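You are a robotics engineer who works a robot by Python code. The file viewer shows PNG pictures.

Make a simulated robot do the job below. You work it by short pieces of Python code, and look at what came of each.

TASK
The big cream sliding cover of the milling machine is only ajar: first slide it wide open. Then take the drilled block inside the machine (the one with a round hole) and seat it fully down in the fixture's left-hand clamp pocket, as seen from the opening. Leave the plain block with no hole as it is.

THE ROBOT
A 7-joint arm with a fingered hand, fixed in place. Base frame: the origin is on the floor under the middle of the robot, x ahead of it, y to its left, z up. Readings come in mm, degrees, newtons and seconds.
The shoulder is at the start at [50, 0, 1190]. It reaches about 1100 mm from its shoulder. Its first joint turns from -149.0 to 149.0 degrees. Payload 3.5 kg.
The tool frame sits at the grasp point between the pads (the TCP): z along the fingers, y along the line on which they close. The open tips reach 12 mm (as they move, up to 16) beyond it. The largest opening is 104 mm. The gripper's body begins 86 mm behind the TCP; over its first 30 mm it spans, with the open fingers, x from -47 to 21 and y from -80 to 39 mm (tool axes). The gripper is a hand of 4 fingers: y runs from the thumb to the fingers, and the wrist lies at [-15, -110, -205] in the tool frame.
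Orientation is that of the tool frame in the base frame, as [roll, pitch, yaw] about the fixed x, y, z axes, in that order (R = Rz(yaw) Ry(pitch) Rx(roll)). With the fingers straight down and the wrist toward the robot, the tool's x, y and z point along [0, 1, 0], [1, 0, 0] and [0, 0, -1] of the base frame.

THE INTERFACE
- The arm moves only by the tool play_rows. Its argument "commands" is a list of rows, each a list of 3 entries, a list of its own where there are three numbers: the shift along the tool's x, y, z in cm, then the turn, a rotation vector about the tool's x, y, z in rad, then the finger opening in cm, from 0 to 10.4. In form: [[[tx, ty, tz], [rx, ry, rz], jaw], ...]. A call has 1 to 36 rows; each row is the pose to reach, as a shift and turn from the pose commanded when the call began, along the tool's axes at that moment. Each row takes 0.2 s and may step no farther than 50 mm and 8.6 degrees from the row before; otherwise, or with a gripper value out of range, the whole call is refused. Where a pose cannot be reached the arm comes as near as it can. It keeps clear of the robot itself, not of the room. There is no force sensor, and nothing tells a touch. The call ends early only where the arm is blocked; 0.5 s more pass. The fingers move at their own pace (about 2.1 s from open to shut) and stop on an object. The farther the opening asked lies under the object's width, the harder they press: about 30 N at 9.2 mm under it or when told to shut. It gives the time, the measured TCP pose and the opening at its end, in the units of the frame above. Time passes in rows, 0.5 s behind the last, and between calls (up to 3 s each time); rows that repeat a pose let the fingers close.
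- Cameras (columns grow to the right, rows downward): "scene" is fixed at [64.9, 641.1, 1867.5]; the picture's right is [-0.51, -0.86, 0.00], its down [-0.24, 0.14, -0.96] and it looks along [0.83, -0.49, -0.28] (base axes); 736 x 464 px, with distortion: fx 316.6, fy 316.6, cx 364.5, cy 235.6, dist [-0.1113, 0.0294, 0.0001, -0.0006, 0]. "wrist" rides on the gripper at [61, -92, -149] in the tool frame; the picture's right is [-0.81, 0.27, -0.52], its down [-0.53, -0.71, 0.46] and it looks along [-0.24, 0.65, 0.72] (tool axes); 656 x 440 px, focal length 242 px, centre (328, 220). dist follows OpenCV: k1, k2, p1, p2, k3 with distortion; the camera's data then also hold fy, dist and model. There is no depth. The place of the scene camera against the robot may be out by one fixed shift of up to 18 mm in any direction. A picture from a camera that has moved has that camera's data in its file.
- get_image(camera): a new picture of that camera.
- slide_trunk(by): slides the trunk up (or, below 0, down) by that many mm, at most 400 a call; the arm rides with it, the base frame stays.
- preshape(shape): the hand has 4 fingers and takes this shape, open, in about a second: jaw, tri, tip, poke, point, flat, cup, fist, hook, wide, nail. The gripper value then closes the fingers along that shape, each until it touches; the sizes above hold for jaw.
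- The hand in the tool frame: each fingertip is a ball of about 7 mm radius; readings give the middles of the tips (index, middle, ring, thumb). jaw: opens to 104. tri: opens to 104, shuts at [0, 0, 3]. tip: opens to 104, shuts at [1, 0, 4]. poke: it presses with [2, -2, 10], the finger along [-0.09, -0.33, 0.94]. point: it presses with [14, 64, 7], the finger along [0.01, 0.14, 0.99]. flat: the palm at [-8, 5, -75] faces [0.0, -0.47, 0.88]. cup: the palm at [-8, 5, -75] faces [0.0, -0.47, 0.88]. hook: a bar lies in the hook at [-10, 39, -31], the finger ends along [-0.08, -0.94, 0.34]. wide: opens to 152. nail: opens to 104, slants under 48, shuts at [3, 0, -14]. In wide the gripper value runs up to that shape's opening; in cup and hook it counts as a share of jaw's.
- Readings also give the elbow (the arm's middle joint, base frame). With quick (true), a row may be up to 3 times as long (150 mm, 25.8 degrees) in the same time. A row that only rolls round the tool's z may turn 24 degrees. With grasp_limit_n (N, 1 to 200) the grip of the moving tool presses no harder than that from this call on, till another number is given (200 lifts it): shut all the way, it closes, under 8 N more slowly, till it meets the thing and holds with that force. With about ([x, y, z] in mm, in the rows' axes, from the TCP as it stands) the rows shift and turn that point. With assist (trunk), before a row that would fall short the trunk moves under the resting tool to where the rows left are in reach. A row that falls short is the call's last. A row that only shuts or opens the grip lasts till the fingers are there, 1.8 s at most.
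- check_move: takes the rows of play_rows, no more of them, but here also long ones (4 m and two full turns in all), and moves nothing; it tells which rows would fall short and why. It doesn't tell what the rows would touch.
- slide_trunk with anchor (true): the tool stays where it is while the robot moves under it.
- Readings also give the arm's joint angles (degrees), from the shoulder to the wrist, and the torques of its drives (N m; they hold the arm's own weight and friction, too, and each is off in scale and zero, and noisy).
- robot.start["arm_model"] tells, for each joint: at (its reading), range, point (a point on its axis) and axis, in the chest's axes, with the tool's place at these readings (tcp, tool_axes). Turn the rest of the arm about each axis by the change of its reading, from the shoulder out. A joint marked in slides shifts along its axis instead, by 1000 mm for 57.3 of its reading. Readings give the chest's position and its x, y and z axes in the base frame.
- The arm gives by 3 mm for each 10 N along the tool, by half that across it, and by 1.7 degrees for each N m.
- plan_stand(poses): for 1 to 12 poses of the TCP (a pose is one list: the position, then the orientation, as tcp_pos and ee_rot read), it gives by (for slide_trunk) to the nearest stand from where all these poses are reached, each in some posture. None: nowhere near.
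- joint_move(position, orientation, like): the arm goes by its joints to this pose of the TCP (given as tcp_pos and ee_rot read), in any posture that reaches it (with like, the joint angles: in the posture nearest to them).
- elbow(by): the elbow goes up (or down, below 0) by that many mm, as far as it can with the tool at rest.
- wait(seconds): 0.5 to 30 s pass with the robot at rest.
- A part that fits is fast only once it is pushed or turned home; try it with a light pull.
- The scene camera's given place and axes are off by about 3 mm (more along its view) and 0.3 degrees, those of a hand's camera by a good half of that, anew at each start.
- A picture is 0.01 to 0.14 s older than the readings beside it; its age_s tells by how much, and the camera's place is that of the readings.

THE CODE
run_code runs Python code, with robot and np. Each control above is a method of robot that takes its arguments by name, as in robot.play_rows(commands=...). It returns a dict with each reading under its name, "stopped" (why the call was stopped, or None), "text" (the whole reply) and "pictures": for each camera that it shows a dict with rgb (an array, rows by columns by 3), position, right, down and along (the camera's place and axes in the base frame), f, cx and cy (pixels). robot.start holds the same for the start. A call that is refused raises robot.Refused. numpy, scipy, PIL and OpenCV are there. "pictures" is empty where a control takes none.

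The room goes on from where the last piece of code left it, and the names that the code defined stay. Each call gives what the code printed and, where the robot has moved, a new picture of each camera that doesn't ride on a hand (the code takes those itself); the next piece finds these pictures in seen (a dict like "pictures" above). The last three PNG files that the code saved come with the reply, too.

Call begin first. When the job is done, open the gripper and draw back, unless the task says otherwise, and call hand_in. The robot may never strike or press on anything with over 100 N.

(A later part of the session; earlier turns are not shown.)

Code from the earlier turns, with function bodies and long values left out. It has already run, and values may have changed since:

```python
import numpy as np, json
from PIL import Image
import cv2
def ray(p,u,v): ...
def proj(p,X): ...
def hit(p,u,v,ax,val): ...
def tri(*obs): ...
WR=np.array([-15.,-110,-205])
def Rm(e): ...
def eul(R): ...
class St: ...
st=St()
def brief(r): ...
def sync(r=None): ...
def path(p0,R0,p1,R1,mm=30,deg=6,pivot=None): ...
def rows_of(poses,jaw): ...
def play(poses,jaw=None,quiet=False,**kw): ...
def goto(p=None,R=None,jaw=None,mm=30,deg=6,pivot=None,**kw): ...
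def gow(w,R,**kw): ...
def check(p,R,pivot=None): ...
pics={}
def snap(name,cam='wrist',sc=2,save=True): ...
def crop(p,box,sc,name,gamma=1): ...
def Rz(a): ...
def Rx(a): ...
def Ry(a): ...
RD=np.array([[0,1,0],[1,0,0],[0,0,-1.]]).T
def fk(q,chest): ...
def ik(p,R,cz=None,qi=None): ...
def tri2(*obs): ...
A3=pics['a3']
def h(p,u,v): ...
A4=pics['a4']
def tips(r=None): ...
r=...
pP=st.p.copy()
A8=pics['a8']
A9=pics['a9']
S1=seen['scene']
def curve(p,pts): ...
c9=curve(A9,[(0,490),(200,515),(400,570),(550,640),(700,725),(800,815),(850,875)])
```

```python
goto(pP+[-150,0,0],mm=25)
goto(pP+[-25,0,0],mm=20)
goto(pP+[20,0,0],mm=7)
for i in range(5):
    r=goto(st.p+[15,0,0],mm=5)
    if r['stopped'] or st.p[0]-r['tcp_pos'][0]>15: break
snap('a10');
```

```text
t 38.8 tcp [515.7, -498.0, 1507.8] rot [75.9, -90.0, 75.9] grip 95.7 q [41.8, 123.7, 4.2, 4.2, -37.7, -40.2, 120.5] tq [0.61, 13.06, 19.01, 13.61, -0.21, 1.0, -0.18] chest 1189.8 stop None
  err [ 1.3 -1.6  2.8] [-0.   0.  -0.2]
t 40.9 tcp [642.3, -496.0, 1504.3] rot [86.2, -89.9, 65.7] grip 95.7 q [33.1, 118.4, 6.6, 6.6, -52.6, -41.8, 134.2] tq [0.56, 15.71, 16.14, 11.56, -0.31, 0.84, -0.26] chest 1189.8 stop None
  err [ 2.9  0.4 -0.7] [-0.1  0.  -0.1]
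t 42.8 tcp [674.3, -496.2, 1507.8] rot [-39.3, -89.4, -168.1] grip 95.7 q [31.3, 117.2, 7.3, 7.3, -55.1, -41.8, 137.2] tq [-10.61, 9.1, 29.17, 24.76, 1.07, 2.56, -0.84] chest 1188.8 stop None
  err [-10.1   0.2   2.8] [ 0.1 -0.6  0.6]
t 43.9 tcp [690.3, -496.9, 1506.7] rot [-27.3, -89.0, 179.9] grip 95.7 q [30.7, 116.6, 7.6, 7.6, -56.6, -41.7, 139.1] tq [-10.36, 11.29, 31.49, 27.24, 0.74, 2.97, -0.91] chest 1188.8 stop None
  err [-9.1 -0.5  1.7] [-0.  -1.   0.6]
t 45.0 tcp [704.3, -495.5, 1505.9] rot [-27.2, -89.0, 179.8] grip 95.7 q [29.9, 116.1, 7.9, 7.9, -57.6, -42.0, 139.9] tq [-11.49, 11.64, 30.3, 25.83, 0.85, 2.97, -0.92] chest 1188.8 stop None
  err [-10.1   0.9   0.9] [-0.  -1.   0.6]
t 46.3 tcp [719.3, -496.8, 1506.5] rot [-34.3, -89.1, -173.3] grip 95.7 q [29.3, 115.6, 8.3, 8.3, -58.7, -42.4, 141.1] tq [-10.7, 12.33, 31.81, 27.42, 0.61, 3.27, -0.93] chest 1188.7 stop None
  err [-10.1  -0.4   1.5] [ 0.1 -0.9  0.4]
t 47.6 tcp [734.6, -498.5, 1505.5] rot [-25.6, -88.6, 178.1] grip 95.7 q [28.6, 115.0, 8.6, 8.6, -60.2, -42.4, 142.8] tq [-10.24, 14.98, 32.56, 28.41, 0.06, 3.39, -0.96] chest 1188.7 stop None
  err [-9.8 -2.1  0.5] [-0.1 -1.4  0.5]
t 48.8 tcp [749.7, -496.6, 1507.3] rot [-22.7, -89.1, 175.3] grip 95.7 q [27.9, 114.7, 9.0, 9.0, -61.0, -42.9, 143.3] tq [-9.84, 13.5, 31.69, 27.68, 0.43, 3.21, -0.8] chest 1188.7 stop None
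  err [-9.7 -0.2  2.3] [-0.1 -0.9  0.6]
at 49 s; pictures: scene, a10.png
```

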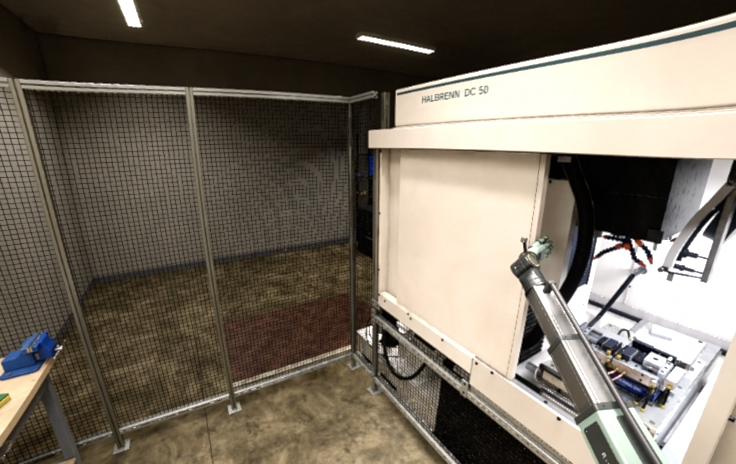

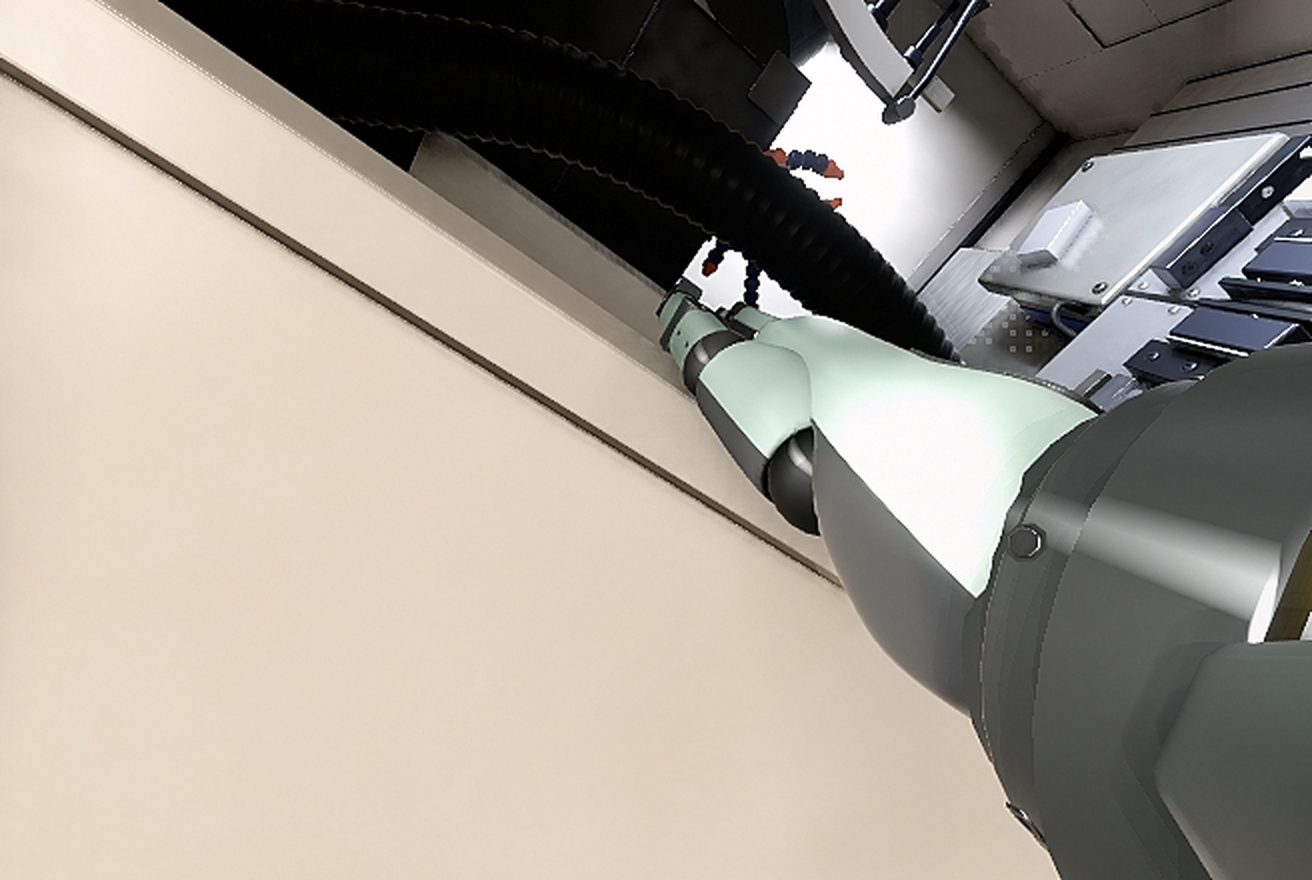

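```python
for i in range(14):
    r=goto(st.p+[8,0,0],mm=4,quiet=True)
    e=np.array(r['tcp_pos'])-st.p
    print(r['tcp_pos'],e,r['joint torques'])
    if r['stopped'] or -e[0]>14 or r['joint torques'][0]<-15: break
print(r['fingertips'])
snap('a10');
```

```text
[756.8, -496.5, 1506.6] [-10.6  -0.1   1.6] [-9.46, 10.96, 28.55, 24.19, 0.93, 2.47, -0.75]
[762.8, -496.5, 1506.4] [-12.6  -0.1   1.4] [-10.93, 11.89, 29.69, 26.0, 0.67, 3.16, -0.87]
[772.8, -495.8, 1508.0] [-10.6   0.6   3. ] [-10.7, 13.52, 30.0, 25.79, 0.47, 3.3, -0.89]
[780.8, -497.0, 1507.3] [-10.6  -0.6   2.3] [-9.52, 15.78, 32.27, 28.57, 0.07, 3.18, -0.88]
[790.6, -496.1, 1508.3] [-8.8  0.3  3.3] [-9.04, 11.15, 26.76, 23.06, 0.88, 2.27, -0.63]
[798.1, -496.3, 1507.3] [-9.3  0.1  2.3] [-9.72, 15.32, 29.91, 25.87, 0.43, 3.02, -0.85]
[804.8, -496.4, 1506.6] [-10.6  -0.    1.6] [-10.77, 14.98, 30.27, 26.65, 0.51, 3.2, -0.86]
[813.2, -496.9, 1505.9] [-10.2  -0.5   0.9] [-10.06, 13.59, 29.87, 26.68, 0.49, 3.19, -0.85]
[822.5, -498.1, 1505.7] [-8.9 -1.7  0.7] [-9.34, 15.0, 29.36, 25.75, 0.4, 2.96, -0.84]
[830.1, -496.7, 1507.4] [-9.3 -0.3  2.4] [-10.01, 14.81, 28.62, 25.04, 0.49, 2.76, -0.86]
[837.1, -497.1, 1506.9] [-10.3  -0.7   1.9] [-10.65, 14.6, 29.16, 25.08, 0.39, 3.1, -0.84]
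[844.3, -496.7, 1505.9] [-11.1  -0.3   0.9] [-11.01, 16.37, 29.17, 25.65, 0.26, 3.26, -0.9]
[853.7, -496.5, 1507.3] [-9.7 -0.1  2.3] [-11.44, 16.09, 28.82, 25.58, 0.53, 3.16, -0.98]
[861.5, -496.6, 1507.2] [-9.9 -0.2  2.2] [-10.73, 17.71, 29.33, 26.41, 0.22, 3.25, -0.94]
[[11.7, 96.1, -24.2], [-11.3, 106.0, -19.4], [-32.7, 96.1, -24.2], [34.9, 57.9, -46.9]]
at 63 s; pictures: scene, a10.png
```

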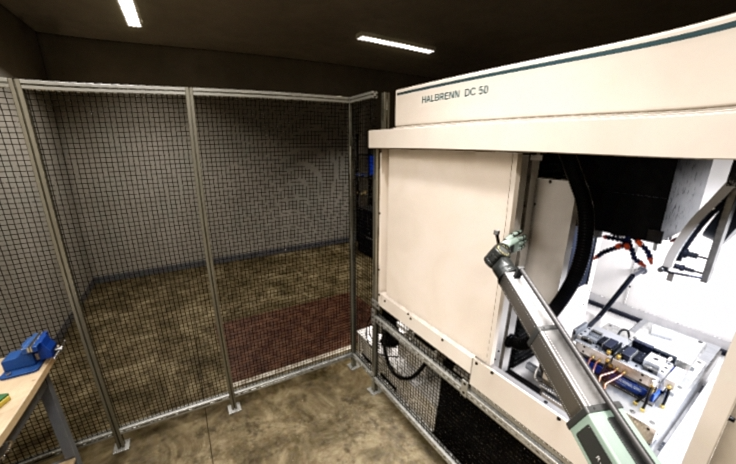

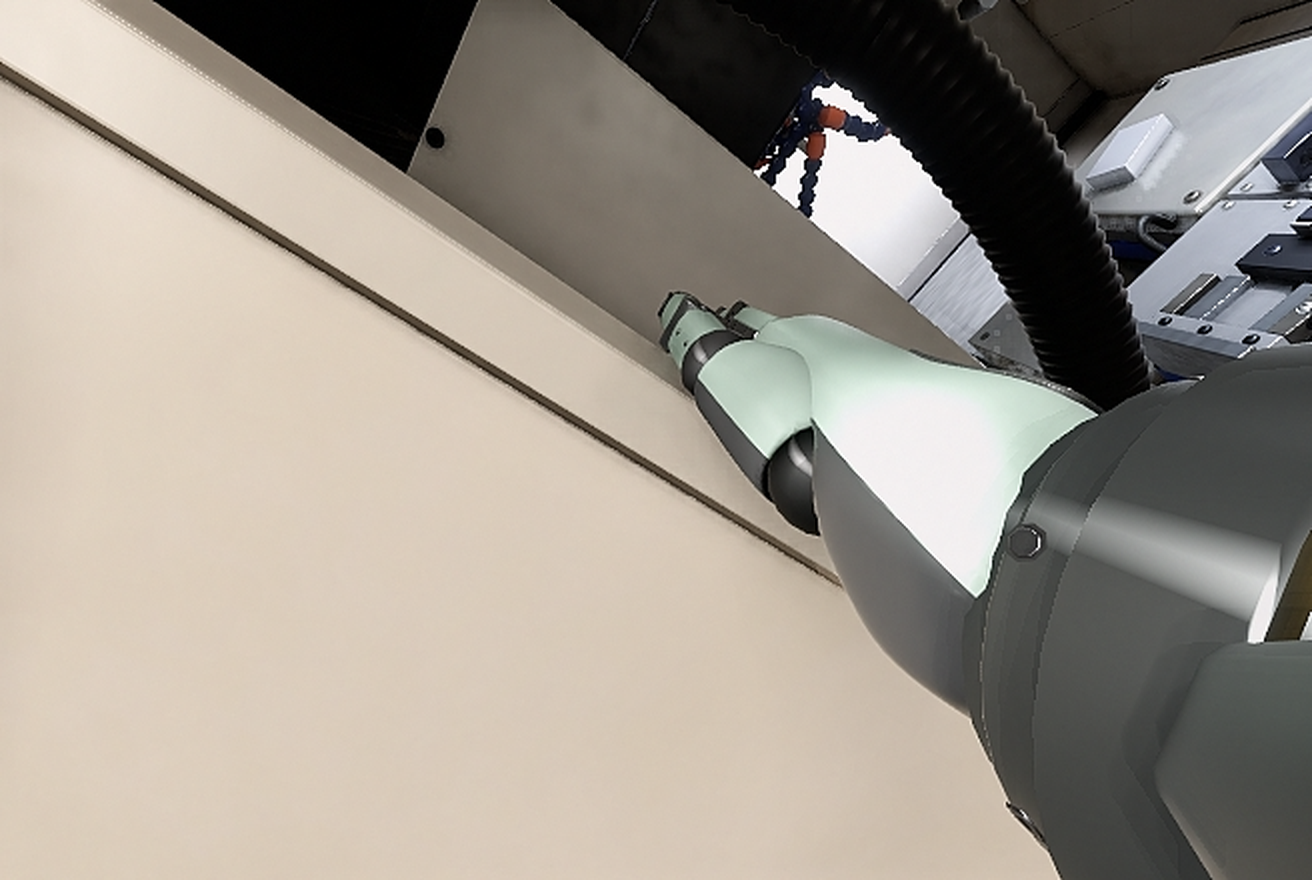

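```python
crop(seen['scene'],(360,130,600,400),4,'c1')
for i in range(6):
    r=goto(st.p+[6,0,0],mm=3,quiet=True)
    e=np.array(r['tcp_pos'])-st.p
    print(r['tcp_pos'],e,r['joint torques'],r['fingertips'][1])
    if r['stopped'] or -e[0]>14 or r['joint torques'][0]<-15: break
snap('a10');
```

```text
[868.0, -496.3, 1506.1] [-9.4  0.1  1.1] [-9.89, 17.69, 30.93, 27.65, 0.01, 3.28, -0.9] [-11.3, 106.0, -19.4]
[873.4, -496.4, 1506.6] [-10.   -0.    1.6] [-10.77, 15.24, 29.91, 26.31, 0.37, 3.43, -0.86] [-11.3, 106.0, -19.4]
[879.1, -497.0, 1507.1] [-10.3  -0.6   2.1] [-9.6, 15.68, 31.09, 27.47, 0.33, 3.29, -0.86] [-11.3, 106.0, -19.4]
[882.6, -496.2, 1507.7] [-12.8   0.2   2.7] [-9.99, 14.52, 29.01, 25.53, 0.81, 2.89, -0.84] [-11.3, 106.0, -19.4]
[891.0, -496.3, 1506.4] [-10.4   0.1   1.4] [-10.86, 15.84, 29.38, 25.66, 0.61, 3.05, -0.92] [-11.3, 106.0, -19.4]
[895.8, -496.5, 1507.4] [-11.6  -0.1   2.4] [-10.75, 16.11, 29.13, 25.55, 0.49, 3.09, -0.87] [-11.3, 106.0, -19.4]
at 69 s; pictures: scene, c1.png, a10.png
```

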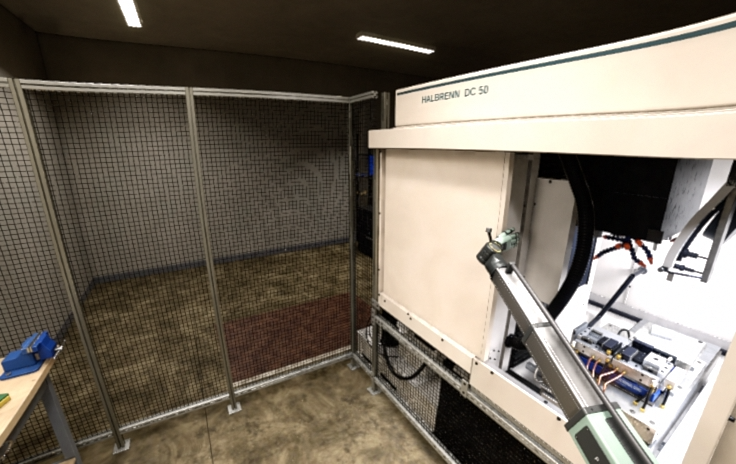

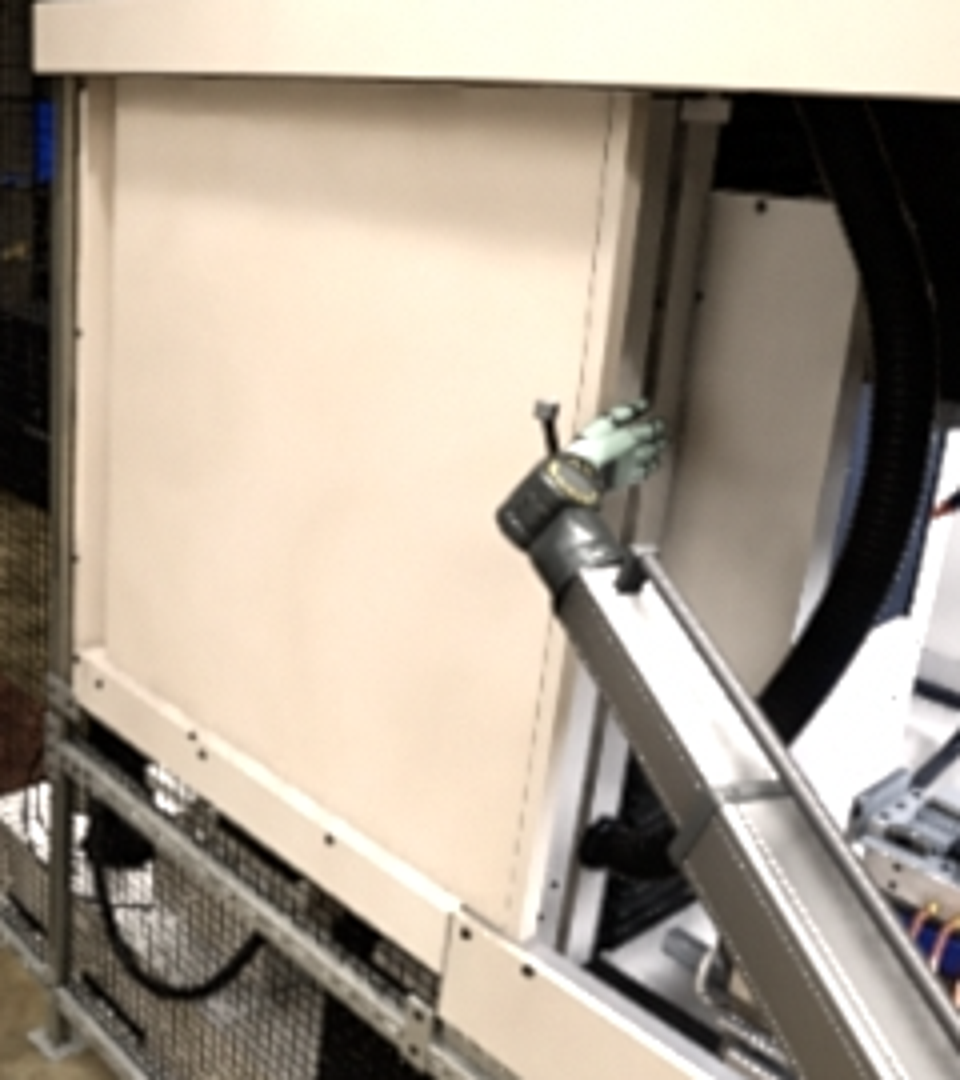

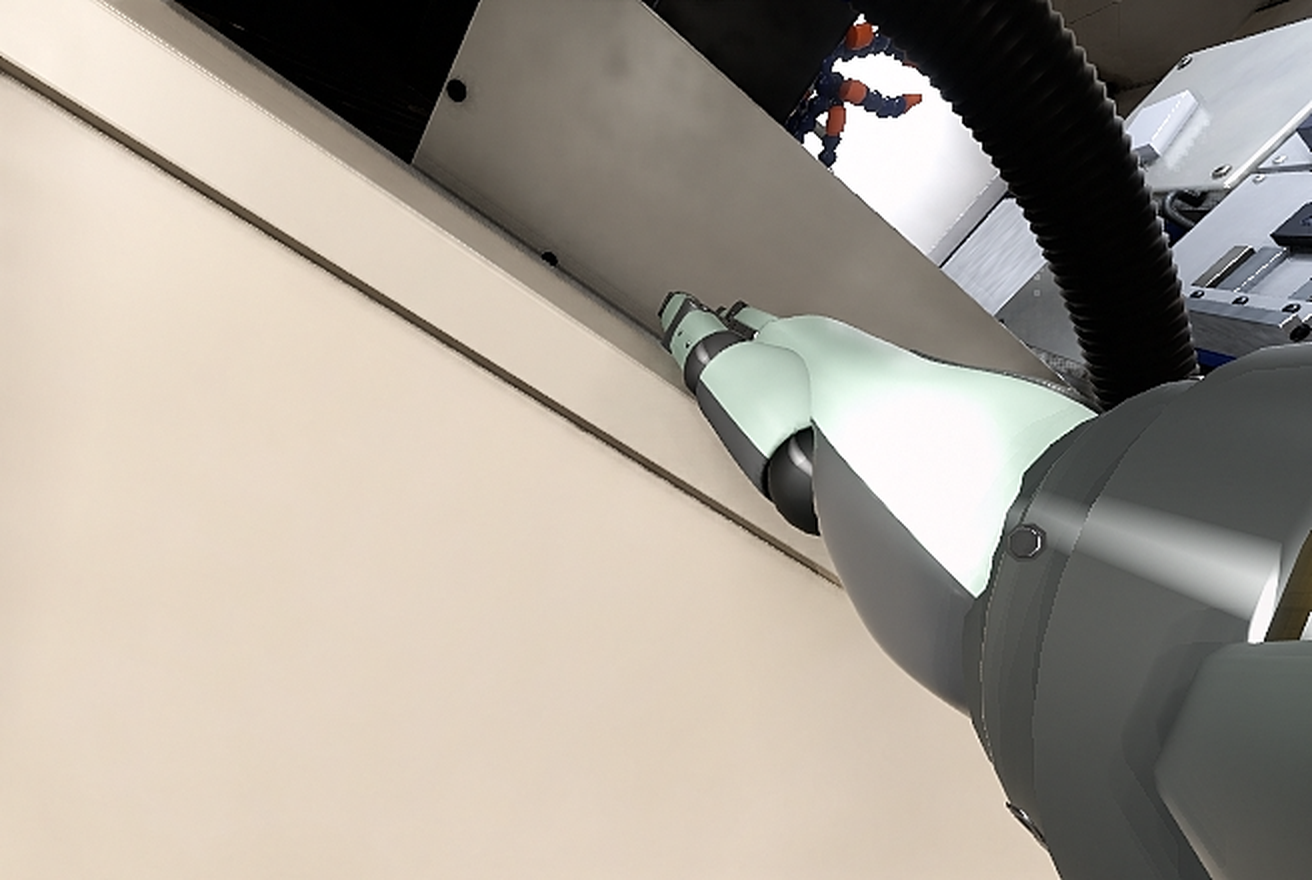

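```python
A10=pics['a10'];S2=seen['scene']
print('s1',tri(h(A8,293,452),h(A9,161,597),h(A10,457,90)), tri(h(A9,161,597),(S2,360+762/4-.4,130+206/4-.4)))
print('s2',tri(h(A9,271,693),h(A10,549,259)), tri(h(A9,271,693),(S2,360+699/4-.4,130+296/4-.4)))
print('jamb screw',tri(h(A9,205,778),(S2,360+660/4-.4,130+302/4-.4)))
print(tips())
print('edge',hit(*h(A10,100,3),1,-463))
crop(S2,(360,130,600,400),4,'c1')
```

```text
s1 (array([ 823.4, -760.4, 1729.3]), array([0.3, 0.2, 0.1])) (array([ 810.9, -752.9, 1726. ]), array([0.9, 0.9]))
s2 (array([ 883.5, -759.6, 1620.2]), array([0.1, 0.1])) (array([ 868.8, -750.5, 1617.5]), array([1.1, 1.1]))
jamb screw (array([ 875. , -681.8, 1616. ]), array([1.6, 1.6]))
[[ 829.9 -570.7 1518.1]
 [ 830.  -581.7 1495.1]
 [ 830.6 -570.7 1473.8]
 [ 826.9 -527.4 1541.2]]
edge [ 836.8 -463.  1672.4]
at 69 s; pictures: c1.png
```

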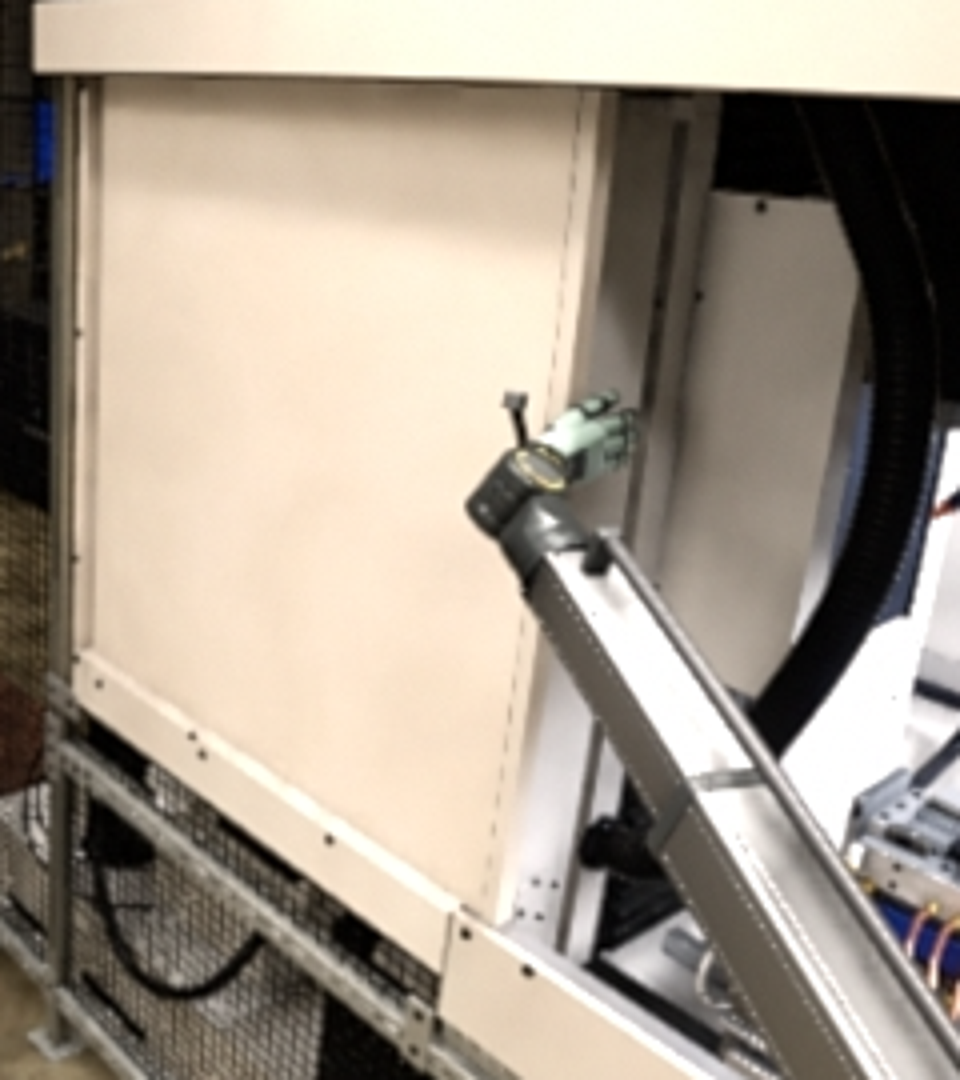

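```python
for i in range(7):
    r=goto(st.p+[6,0,0],mm=3,quiet=True)
    e=np.array(r['tcp_pos'])-st.p
    print(r['tcp_pos'],e,r['joint torques'],r['fingertips'][1])
    if r['stopped'] or -e[0]>14 or r['joint torques'][0]<-14: break
snap('a10');
```

```text
[903.5, -497.7, 1507.1] [-9.9 -1.3  2.1] [-10.9, 18.28, 28.87, 25.62, -0.03, 3.39, -0.79] [-11.3, 106.0, -19.4]
[907.7, -495.5, 1507.2] [-11.7   0.9   2.2] [-12.14, 16.85, 30.99, 27.76, 0.28, 3.72, -0.96] [-11.3, 106.0, -19.4]
[908.0, -496.9, 1507.2] [-17.4  -0.5   2.2] [-15.38, 14.9, 40.62, 38.02, 0.52, 4.97, -1.3] [-11.3, 106.0, -19.4]
at 72 s; pictures: scene, a10.png
```

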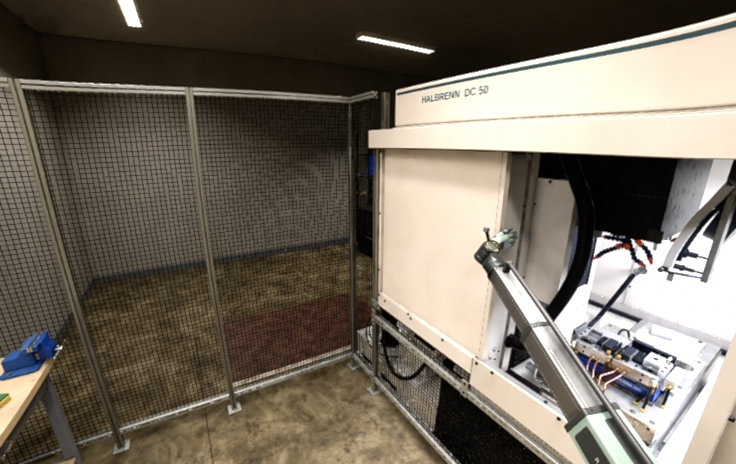

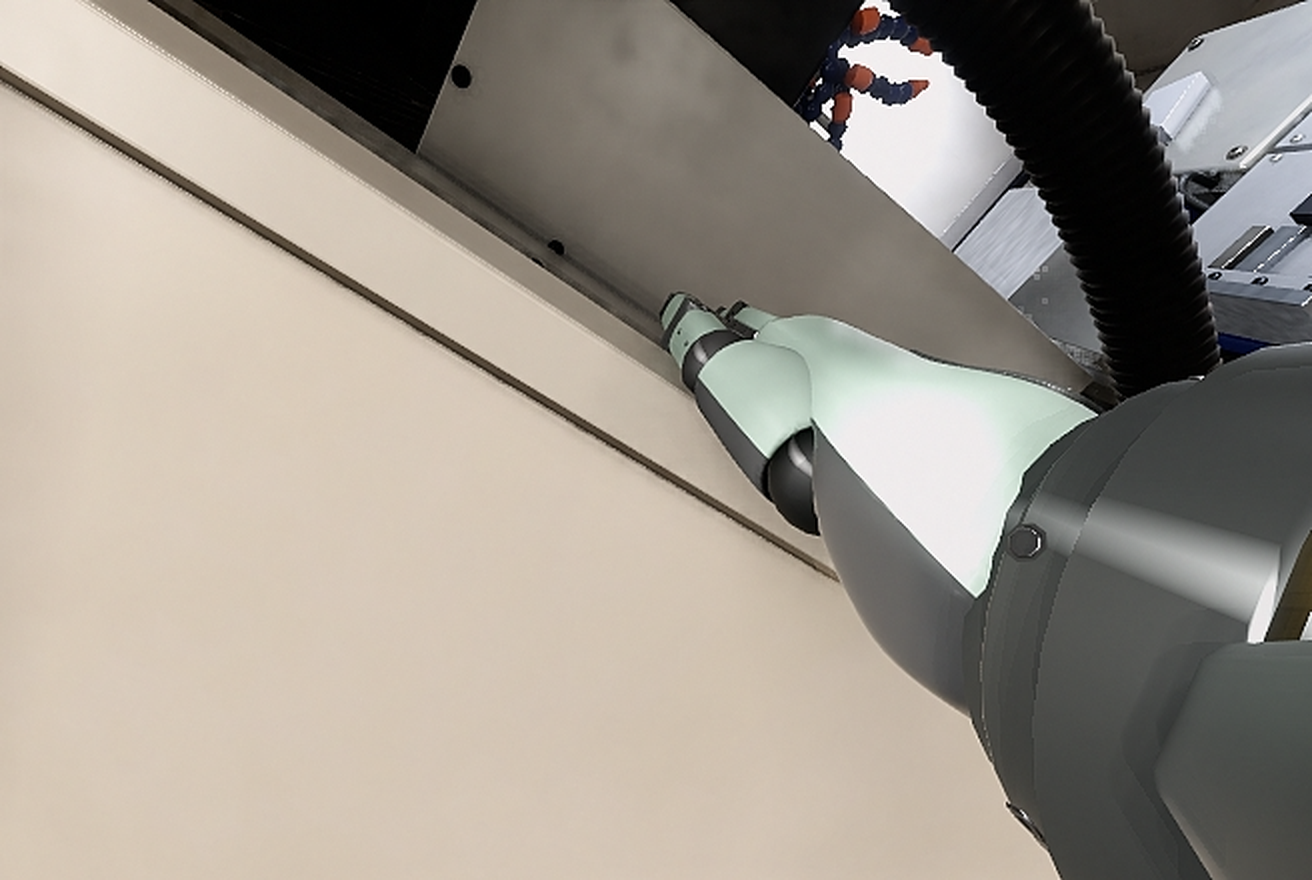

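```python
goto(st.p+[-60,0,0],mm=10)
goto([560,-470,1505],mm=35)
w=st.p+st.R@WR; print(w)
R2=Rz(-90)@RD
print(ik(w-R2@WR,R2))
gow(w,R2)
r=robot.preshape(shape='jaw'); st.last=r
goto([400,-600,1330],R2)
snap('b1');
```

```text
t 74.1 tcp [867.8, -497.4, 1504.5] rot [137.4, -89.9, 14.5] grip 95.7 q [23.8, 111.8, 11.8, 11.8, -66.9, -45.7, 148.6] tq [-0.87, 22.31, 12.79, 8.73, -0.6, 0.42, -0.18] chest 1189.2 stop None
  err [ 2.4 -1.  -0.5] [-0.   0.1 -0.1]
t 76.5 tcp [560.2, -472.1, 1507.1] rot [-137.2, -89.9, -70.8] grip 95.7 q [36.0, 122.8, 4.6, 4.6, -45.5, -42.7, 126.7] tq [0.53, 14.26, 17.93, 13.16, -0.44, 0.86, -0.12] chest 1189.2 stop None
  err [ 0.2 -2.1  2.1] [0.1 0.  0. ]
[ 430.6 -276.6 1490. ]
[ 36.  122.6   4.5   4.5 -29.4 -97.5  43.4]
t 80.3 tcp [447.4, -385.0, 1284.6] rot [180.0, -0.2, -0.3] grip 95.7 q [35.8, 122.4, 4.5, 4.5, -29.5, -97.6, 44.0] tq [-0.36, 12.53, 18.43, 13.31, -0.38, 0.45, -0.06] chest 1189.2 stop None
  err [ 1.8  1.6 -0.4] [-0.  -0.2 -0.3]
t 83.5 tcp [403.2, -599.8, 1327.7] rot [-179.9, -0.2, -0.3] grip 96.7 q [55.4, 120.0, 8.2, 8.2, -20.0, -88.5, 29.8] tq [0.79, 16.54, 16.92, 12.11, -0.19, 0.64, -0.06] chest 1190.2 stop None
  err [ 3.2  0.2 -2.3] [ 0.1 -0.2 -0.3]
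at 84 s; pictures: scene, b1.png
```

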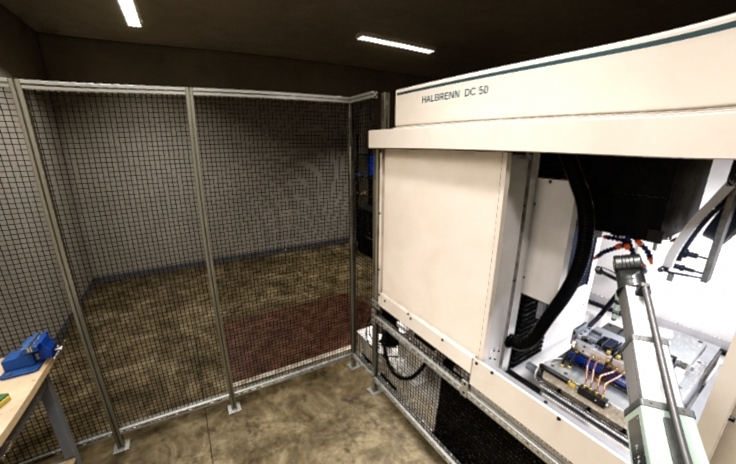

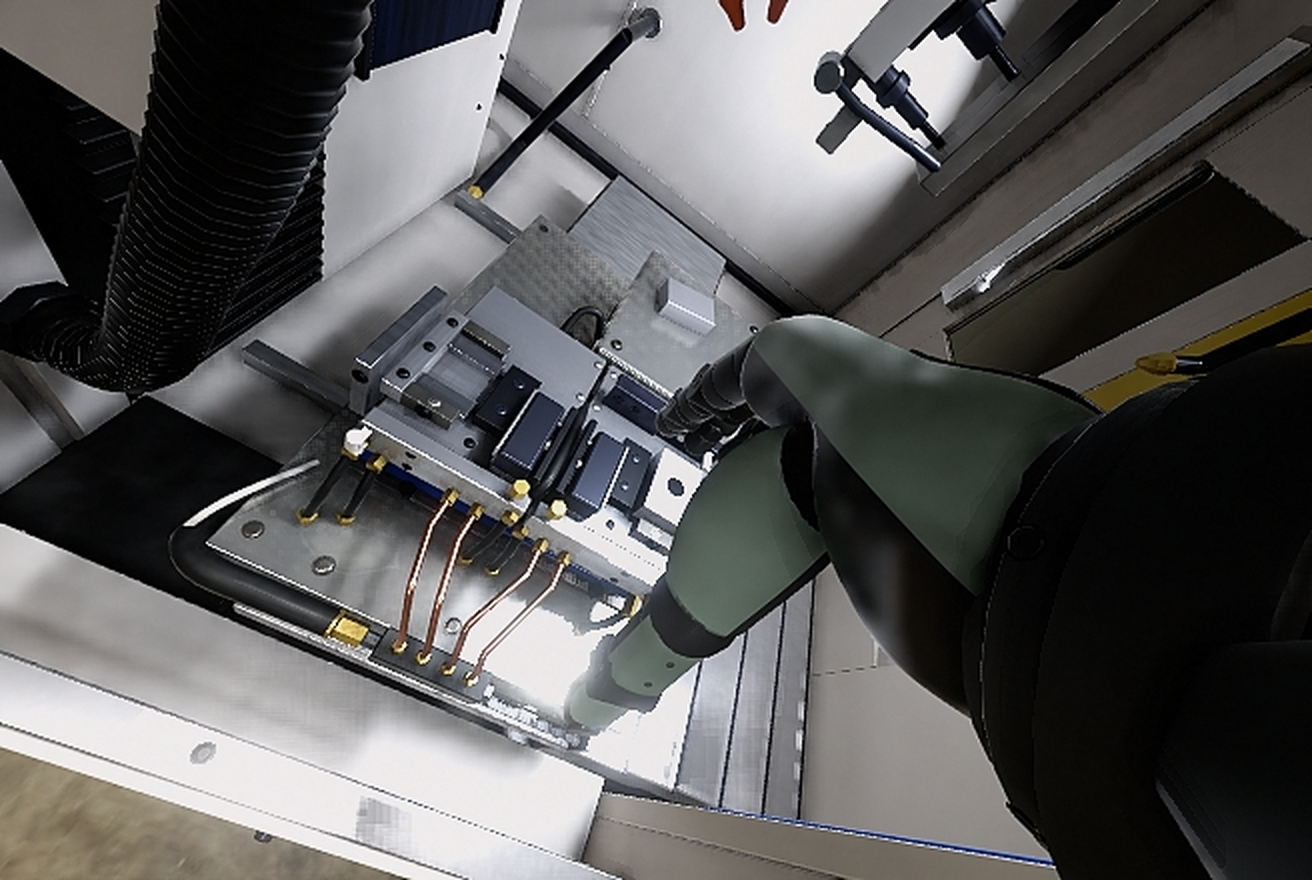

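```python
r=robot.preshape(shape='fist'); st.last=r
goto([300,-720,1210],Rz(-108)@RD)
robot.wait(seconds=0.5)
snap('b2')
goto([290,-810,1190],Rz(-108)@RD)
robot.wait(seconds=0.5)
snap('b3')
goto([450,-790,1190],Rz(-80)@RD)
robot.wait(seconds=0.5)
snap('b4');
```

```text
t 89.6 tcp [299.3, -719.4, 1211.0] rot [-179.8, 0.0, -18.1] grip 0.2 q [66.1, 108.8, 8.7, 8.7, -24.0, -80.6, 40.0] tq [0.77, 18.25, 10.61, 7.43, -0.28, 0.57, 0.02] chest 1190.2 stop None
  err [-0.7  0.6  1. ] [ 0.2 -0.1 -0.1]
t 91.5 tcp [289.3, -810.5, 1188.1] rot [-179.8, 0.0, -18.1] grip 0.2 q [69.6, 105.3, 10.8, 10.8, -22.6, -76.1, 38.2] tq [0.45, 21.06, 8.79, 5.72, -0.21, 0.6, -0.03] chest 1190.2 stop None
  err [-0.7 -0.5 -1.9] [ 0.2 -0.1 -0.1]
t 93.8 tcp [450.6, -789.5, 1189.2] rot [180.0, 0.2, 10.0] grip 0.2 q [61.7, 104.9, 11.5, 11.5, -11.8, -69.7, 18.8] tq [-0.65, 22.43, 8.62, 5.87, 0.2, 0.51, -0.07] chest 1190.2 stop None
  err [ 0.6  0.5 -0.8] [-0.   0.2  0. ]
at 94 s; pictures: scene, b2.png, b3.png, b4.png
```

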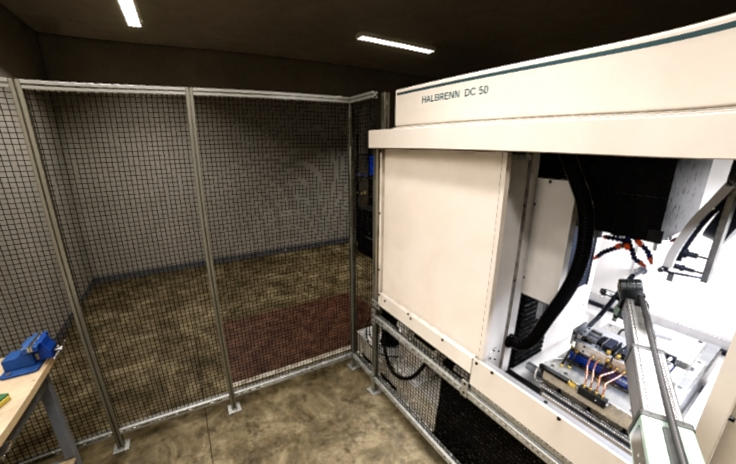

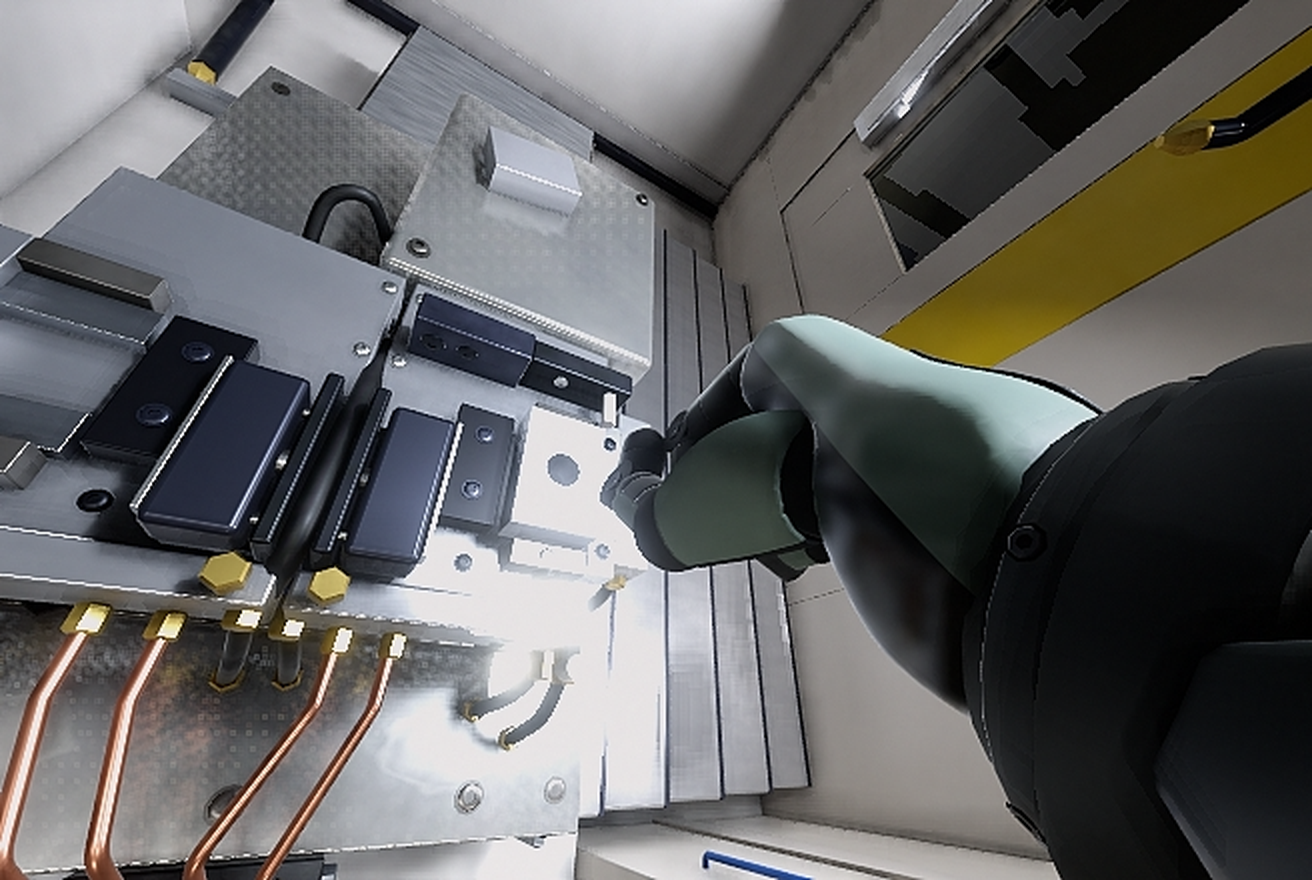

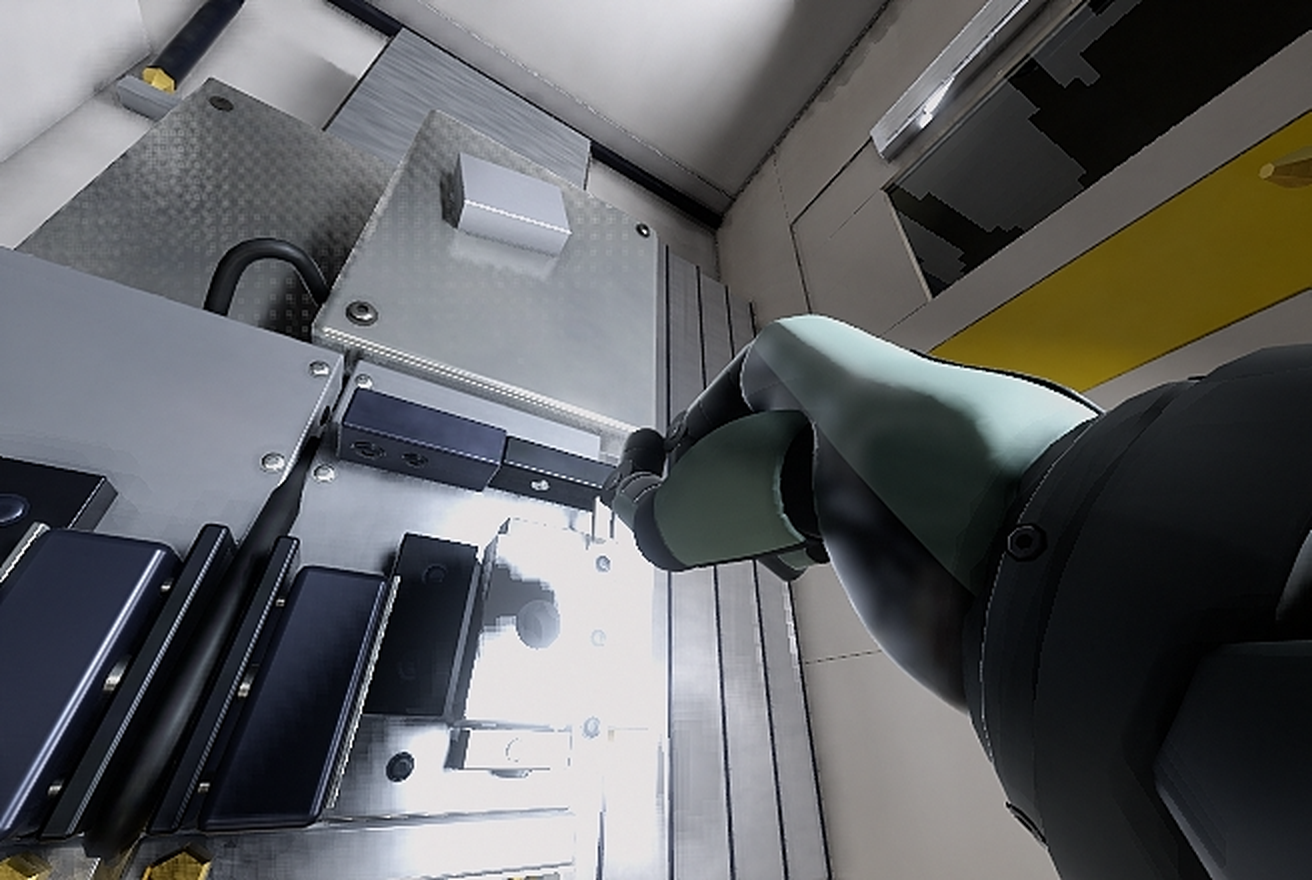

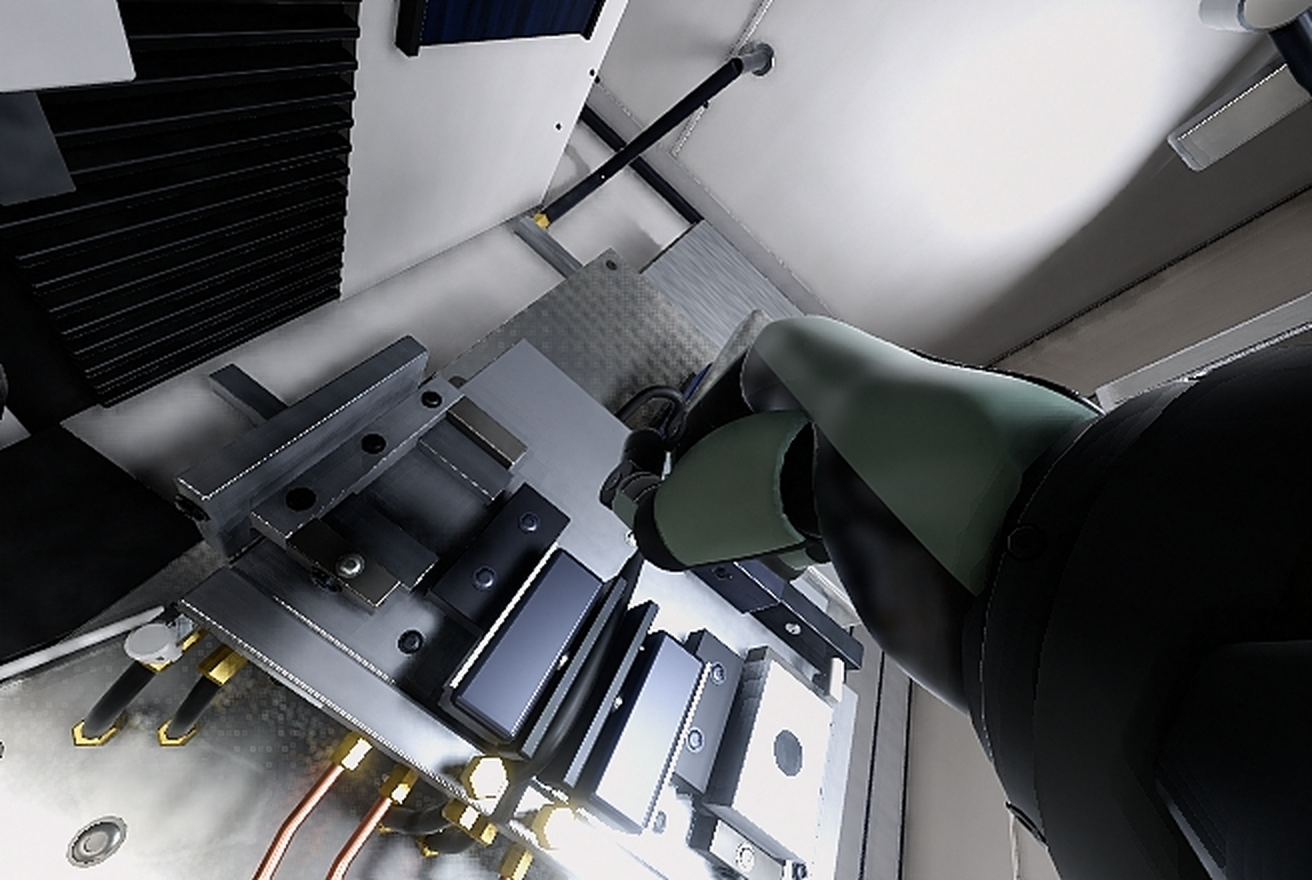

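```python
from PIL import ImageDraw
B1,B2,B3,B4=[pics[k] for k in('b1','b2','b3','b4')]
def ortho(p,z,cx,cy,half=70,sc=5,gamma=1,grid=10,marks=()):
    n=int(2*half*sc)
    xs=cx+half-(np.arange(n)+.5)/sc; ys=cy-half+(np.arange(n)+.5)/sc
    X,Y=np.meshgrid(xs,ys); uv=proj(p,np.c_[X.ravel(),Y.ravel(),np.full(X.size,z)]).reshape(n,n,2).astype(np.float32)
    a=cv2.remap(p['rgb'],uv[...,0],uv[...,1],cv2.INTER_CUBIC)
    if gamma!=1: a=(255*(a/255.)**gamma).astype(np.uint8)
    im=Image.fromarray(a);d=ImageDraw.Draw(im,'RGBA')
    if grid:
        for x in range(int(np.ceil((cx-half)/grid)*grid),int(cx+half)+1,grid):
            u=(cx+half-x)*sc;d.line([(u,0),(u,n)],fill=(255,0,0,50));d.text((u+2,2),str(x),fill=(255,60,0,255))
        for y in range(int(np.ceil((cy-half)/grid)*grid),int(cy+half)+1,grid):
            v=(y-cy+half)*sc;d.line([(0,v),(n,v)],fill=(255,0,0,50));d.text((2,v+2),str(y),fill=(255,60,0,255))
    for m in marks:
        P=[((cx+half-q[0])*sc,(q[1]-cy+half)*sc) for q in m]; d.line(P+P[:1],fill=(0,255,0,200))
    return im
def row(ims,name):
    W=sum(i.width for i in ims);im=Image.new('RGB',(W,max(i.height for i in ims)));x=0
    for i in ims: im.paste(i,(x,0));x+=i.width
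    im.save(name+'.png')
print('hole',tri(h(B1,676,487),h(B2,563,470),h(B3,538,623),h(B4,788,753),h(A4,1083,366),h(A3,544,256)))
print('R jaw screw back',tri(h(B2,484,434),h(B3,433,574),h(B4,717,673)))
print('R jaw screw front',tri(h(B2,472,489),h(B4,695,740)))
print('L jaw screw back',tri(h(B2,197,352),h(B4,528,522),h(B1,519,387)))
print('L jaw screw front',tri(h(B2,153,414),h(B4,484,577),h(B1,498,411)))
print('L fixed screws',tri(h(B1,454,323),h(B4,431,399)),tri(h(B1,429,346),h(B4,373,443)),tri(h(B1,402,373),h(B4,300,498)))
print('R fixed screws',tri(h(B2,610,444),h(B3,602,564)),tri(h(B2,602,551),h(B3,591,727)))
print('L front screw',tri(h(B1,434,405),h(B4,349,565)))
print('R front screw',tri(h(B3,516,749),h(B4,745,856)))
print('L plate screw',tri(h(B2,94,500),h(B4,410,641),h(B1,470,443)))
print('R plate screw',tri(h(B2,463,562),h(B3,400,766),h(B4,659,820)))
row([ortho(p,1117,310,-793,60,5) for p in (B2,B4)],'c1')
row([ortho(p,1100,575,-793,70,5,0.7) for p in (B1,B4)],'c2')
```

```text
hole (array([ 306.5, -788.9, 1120.1]), array([1.2, 0.8, 0.7, 1. , 1. , 0.9]))
R jaw screw back (array([ 351. , -807.9, 1101.4]), array([0.1, 0.5, 0.5]))
R jaw screw front (array([ 350.5, -771.3, 1102.3]), array([0.1, 0.1]))
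L jaw screw back (array([ 484.5, -807.4, 1100.7]), array([0.9, 0.9, 1.8]))
L jaw screw front (array([ 485.7, -772. , 1099.5]), array([0.5, 0.7, 0.8]))
L fixed screws (array([ 562.6, -822.1, 1110. ]), array([0.8, 0.8])) (array([ 564.5, -787.4, 1106.1]), array([0.1, 0.1])) (array([ 565.5, -750.8, 1103.6]), array([0., 0.]))
R fixed screws (array([ 269.8, -827. , 1103. ]), array([0.2, 0.2])) (array([ 269.7, -751.3, 1103.2]), array([0.4, 0.4]))
L front screw (array([ 531.6, -742.7, 1099.2]), array([0.7, 0.7]))
R front screw (array([ 301.6, -743. , 1099.3]), array([0.5, 0.5]))
L plate screw (array([ 491.1, -735.9, 1085.9]), array([0.3, 0.8, 0.8]))
R plate screw (array([ 343.4, -736.7, 1084. ]), array([0.3, 0.5, 0.5]))
at 94 s; pictures: c1.png, c2.png
```

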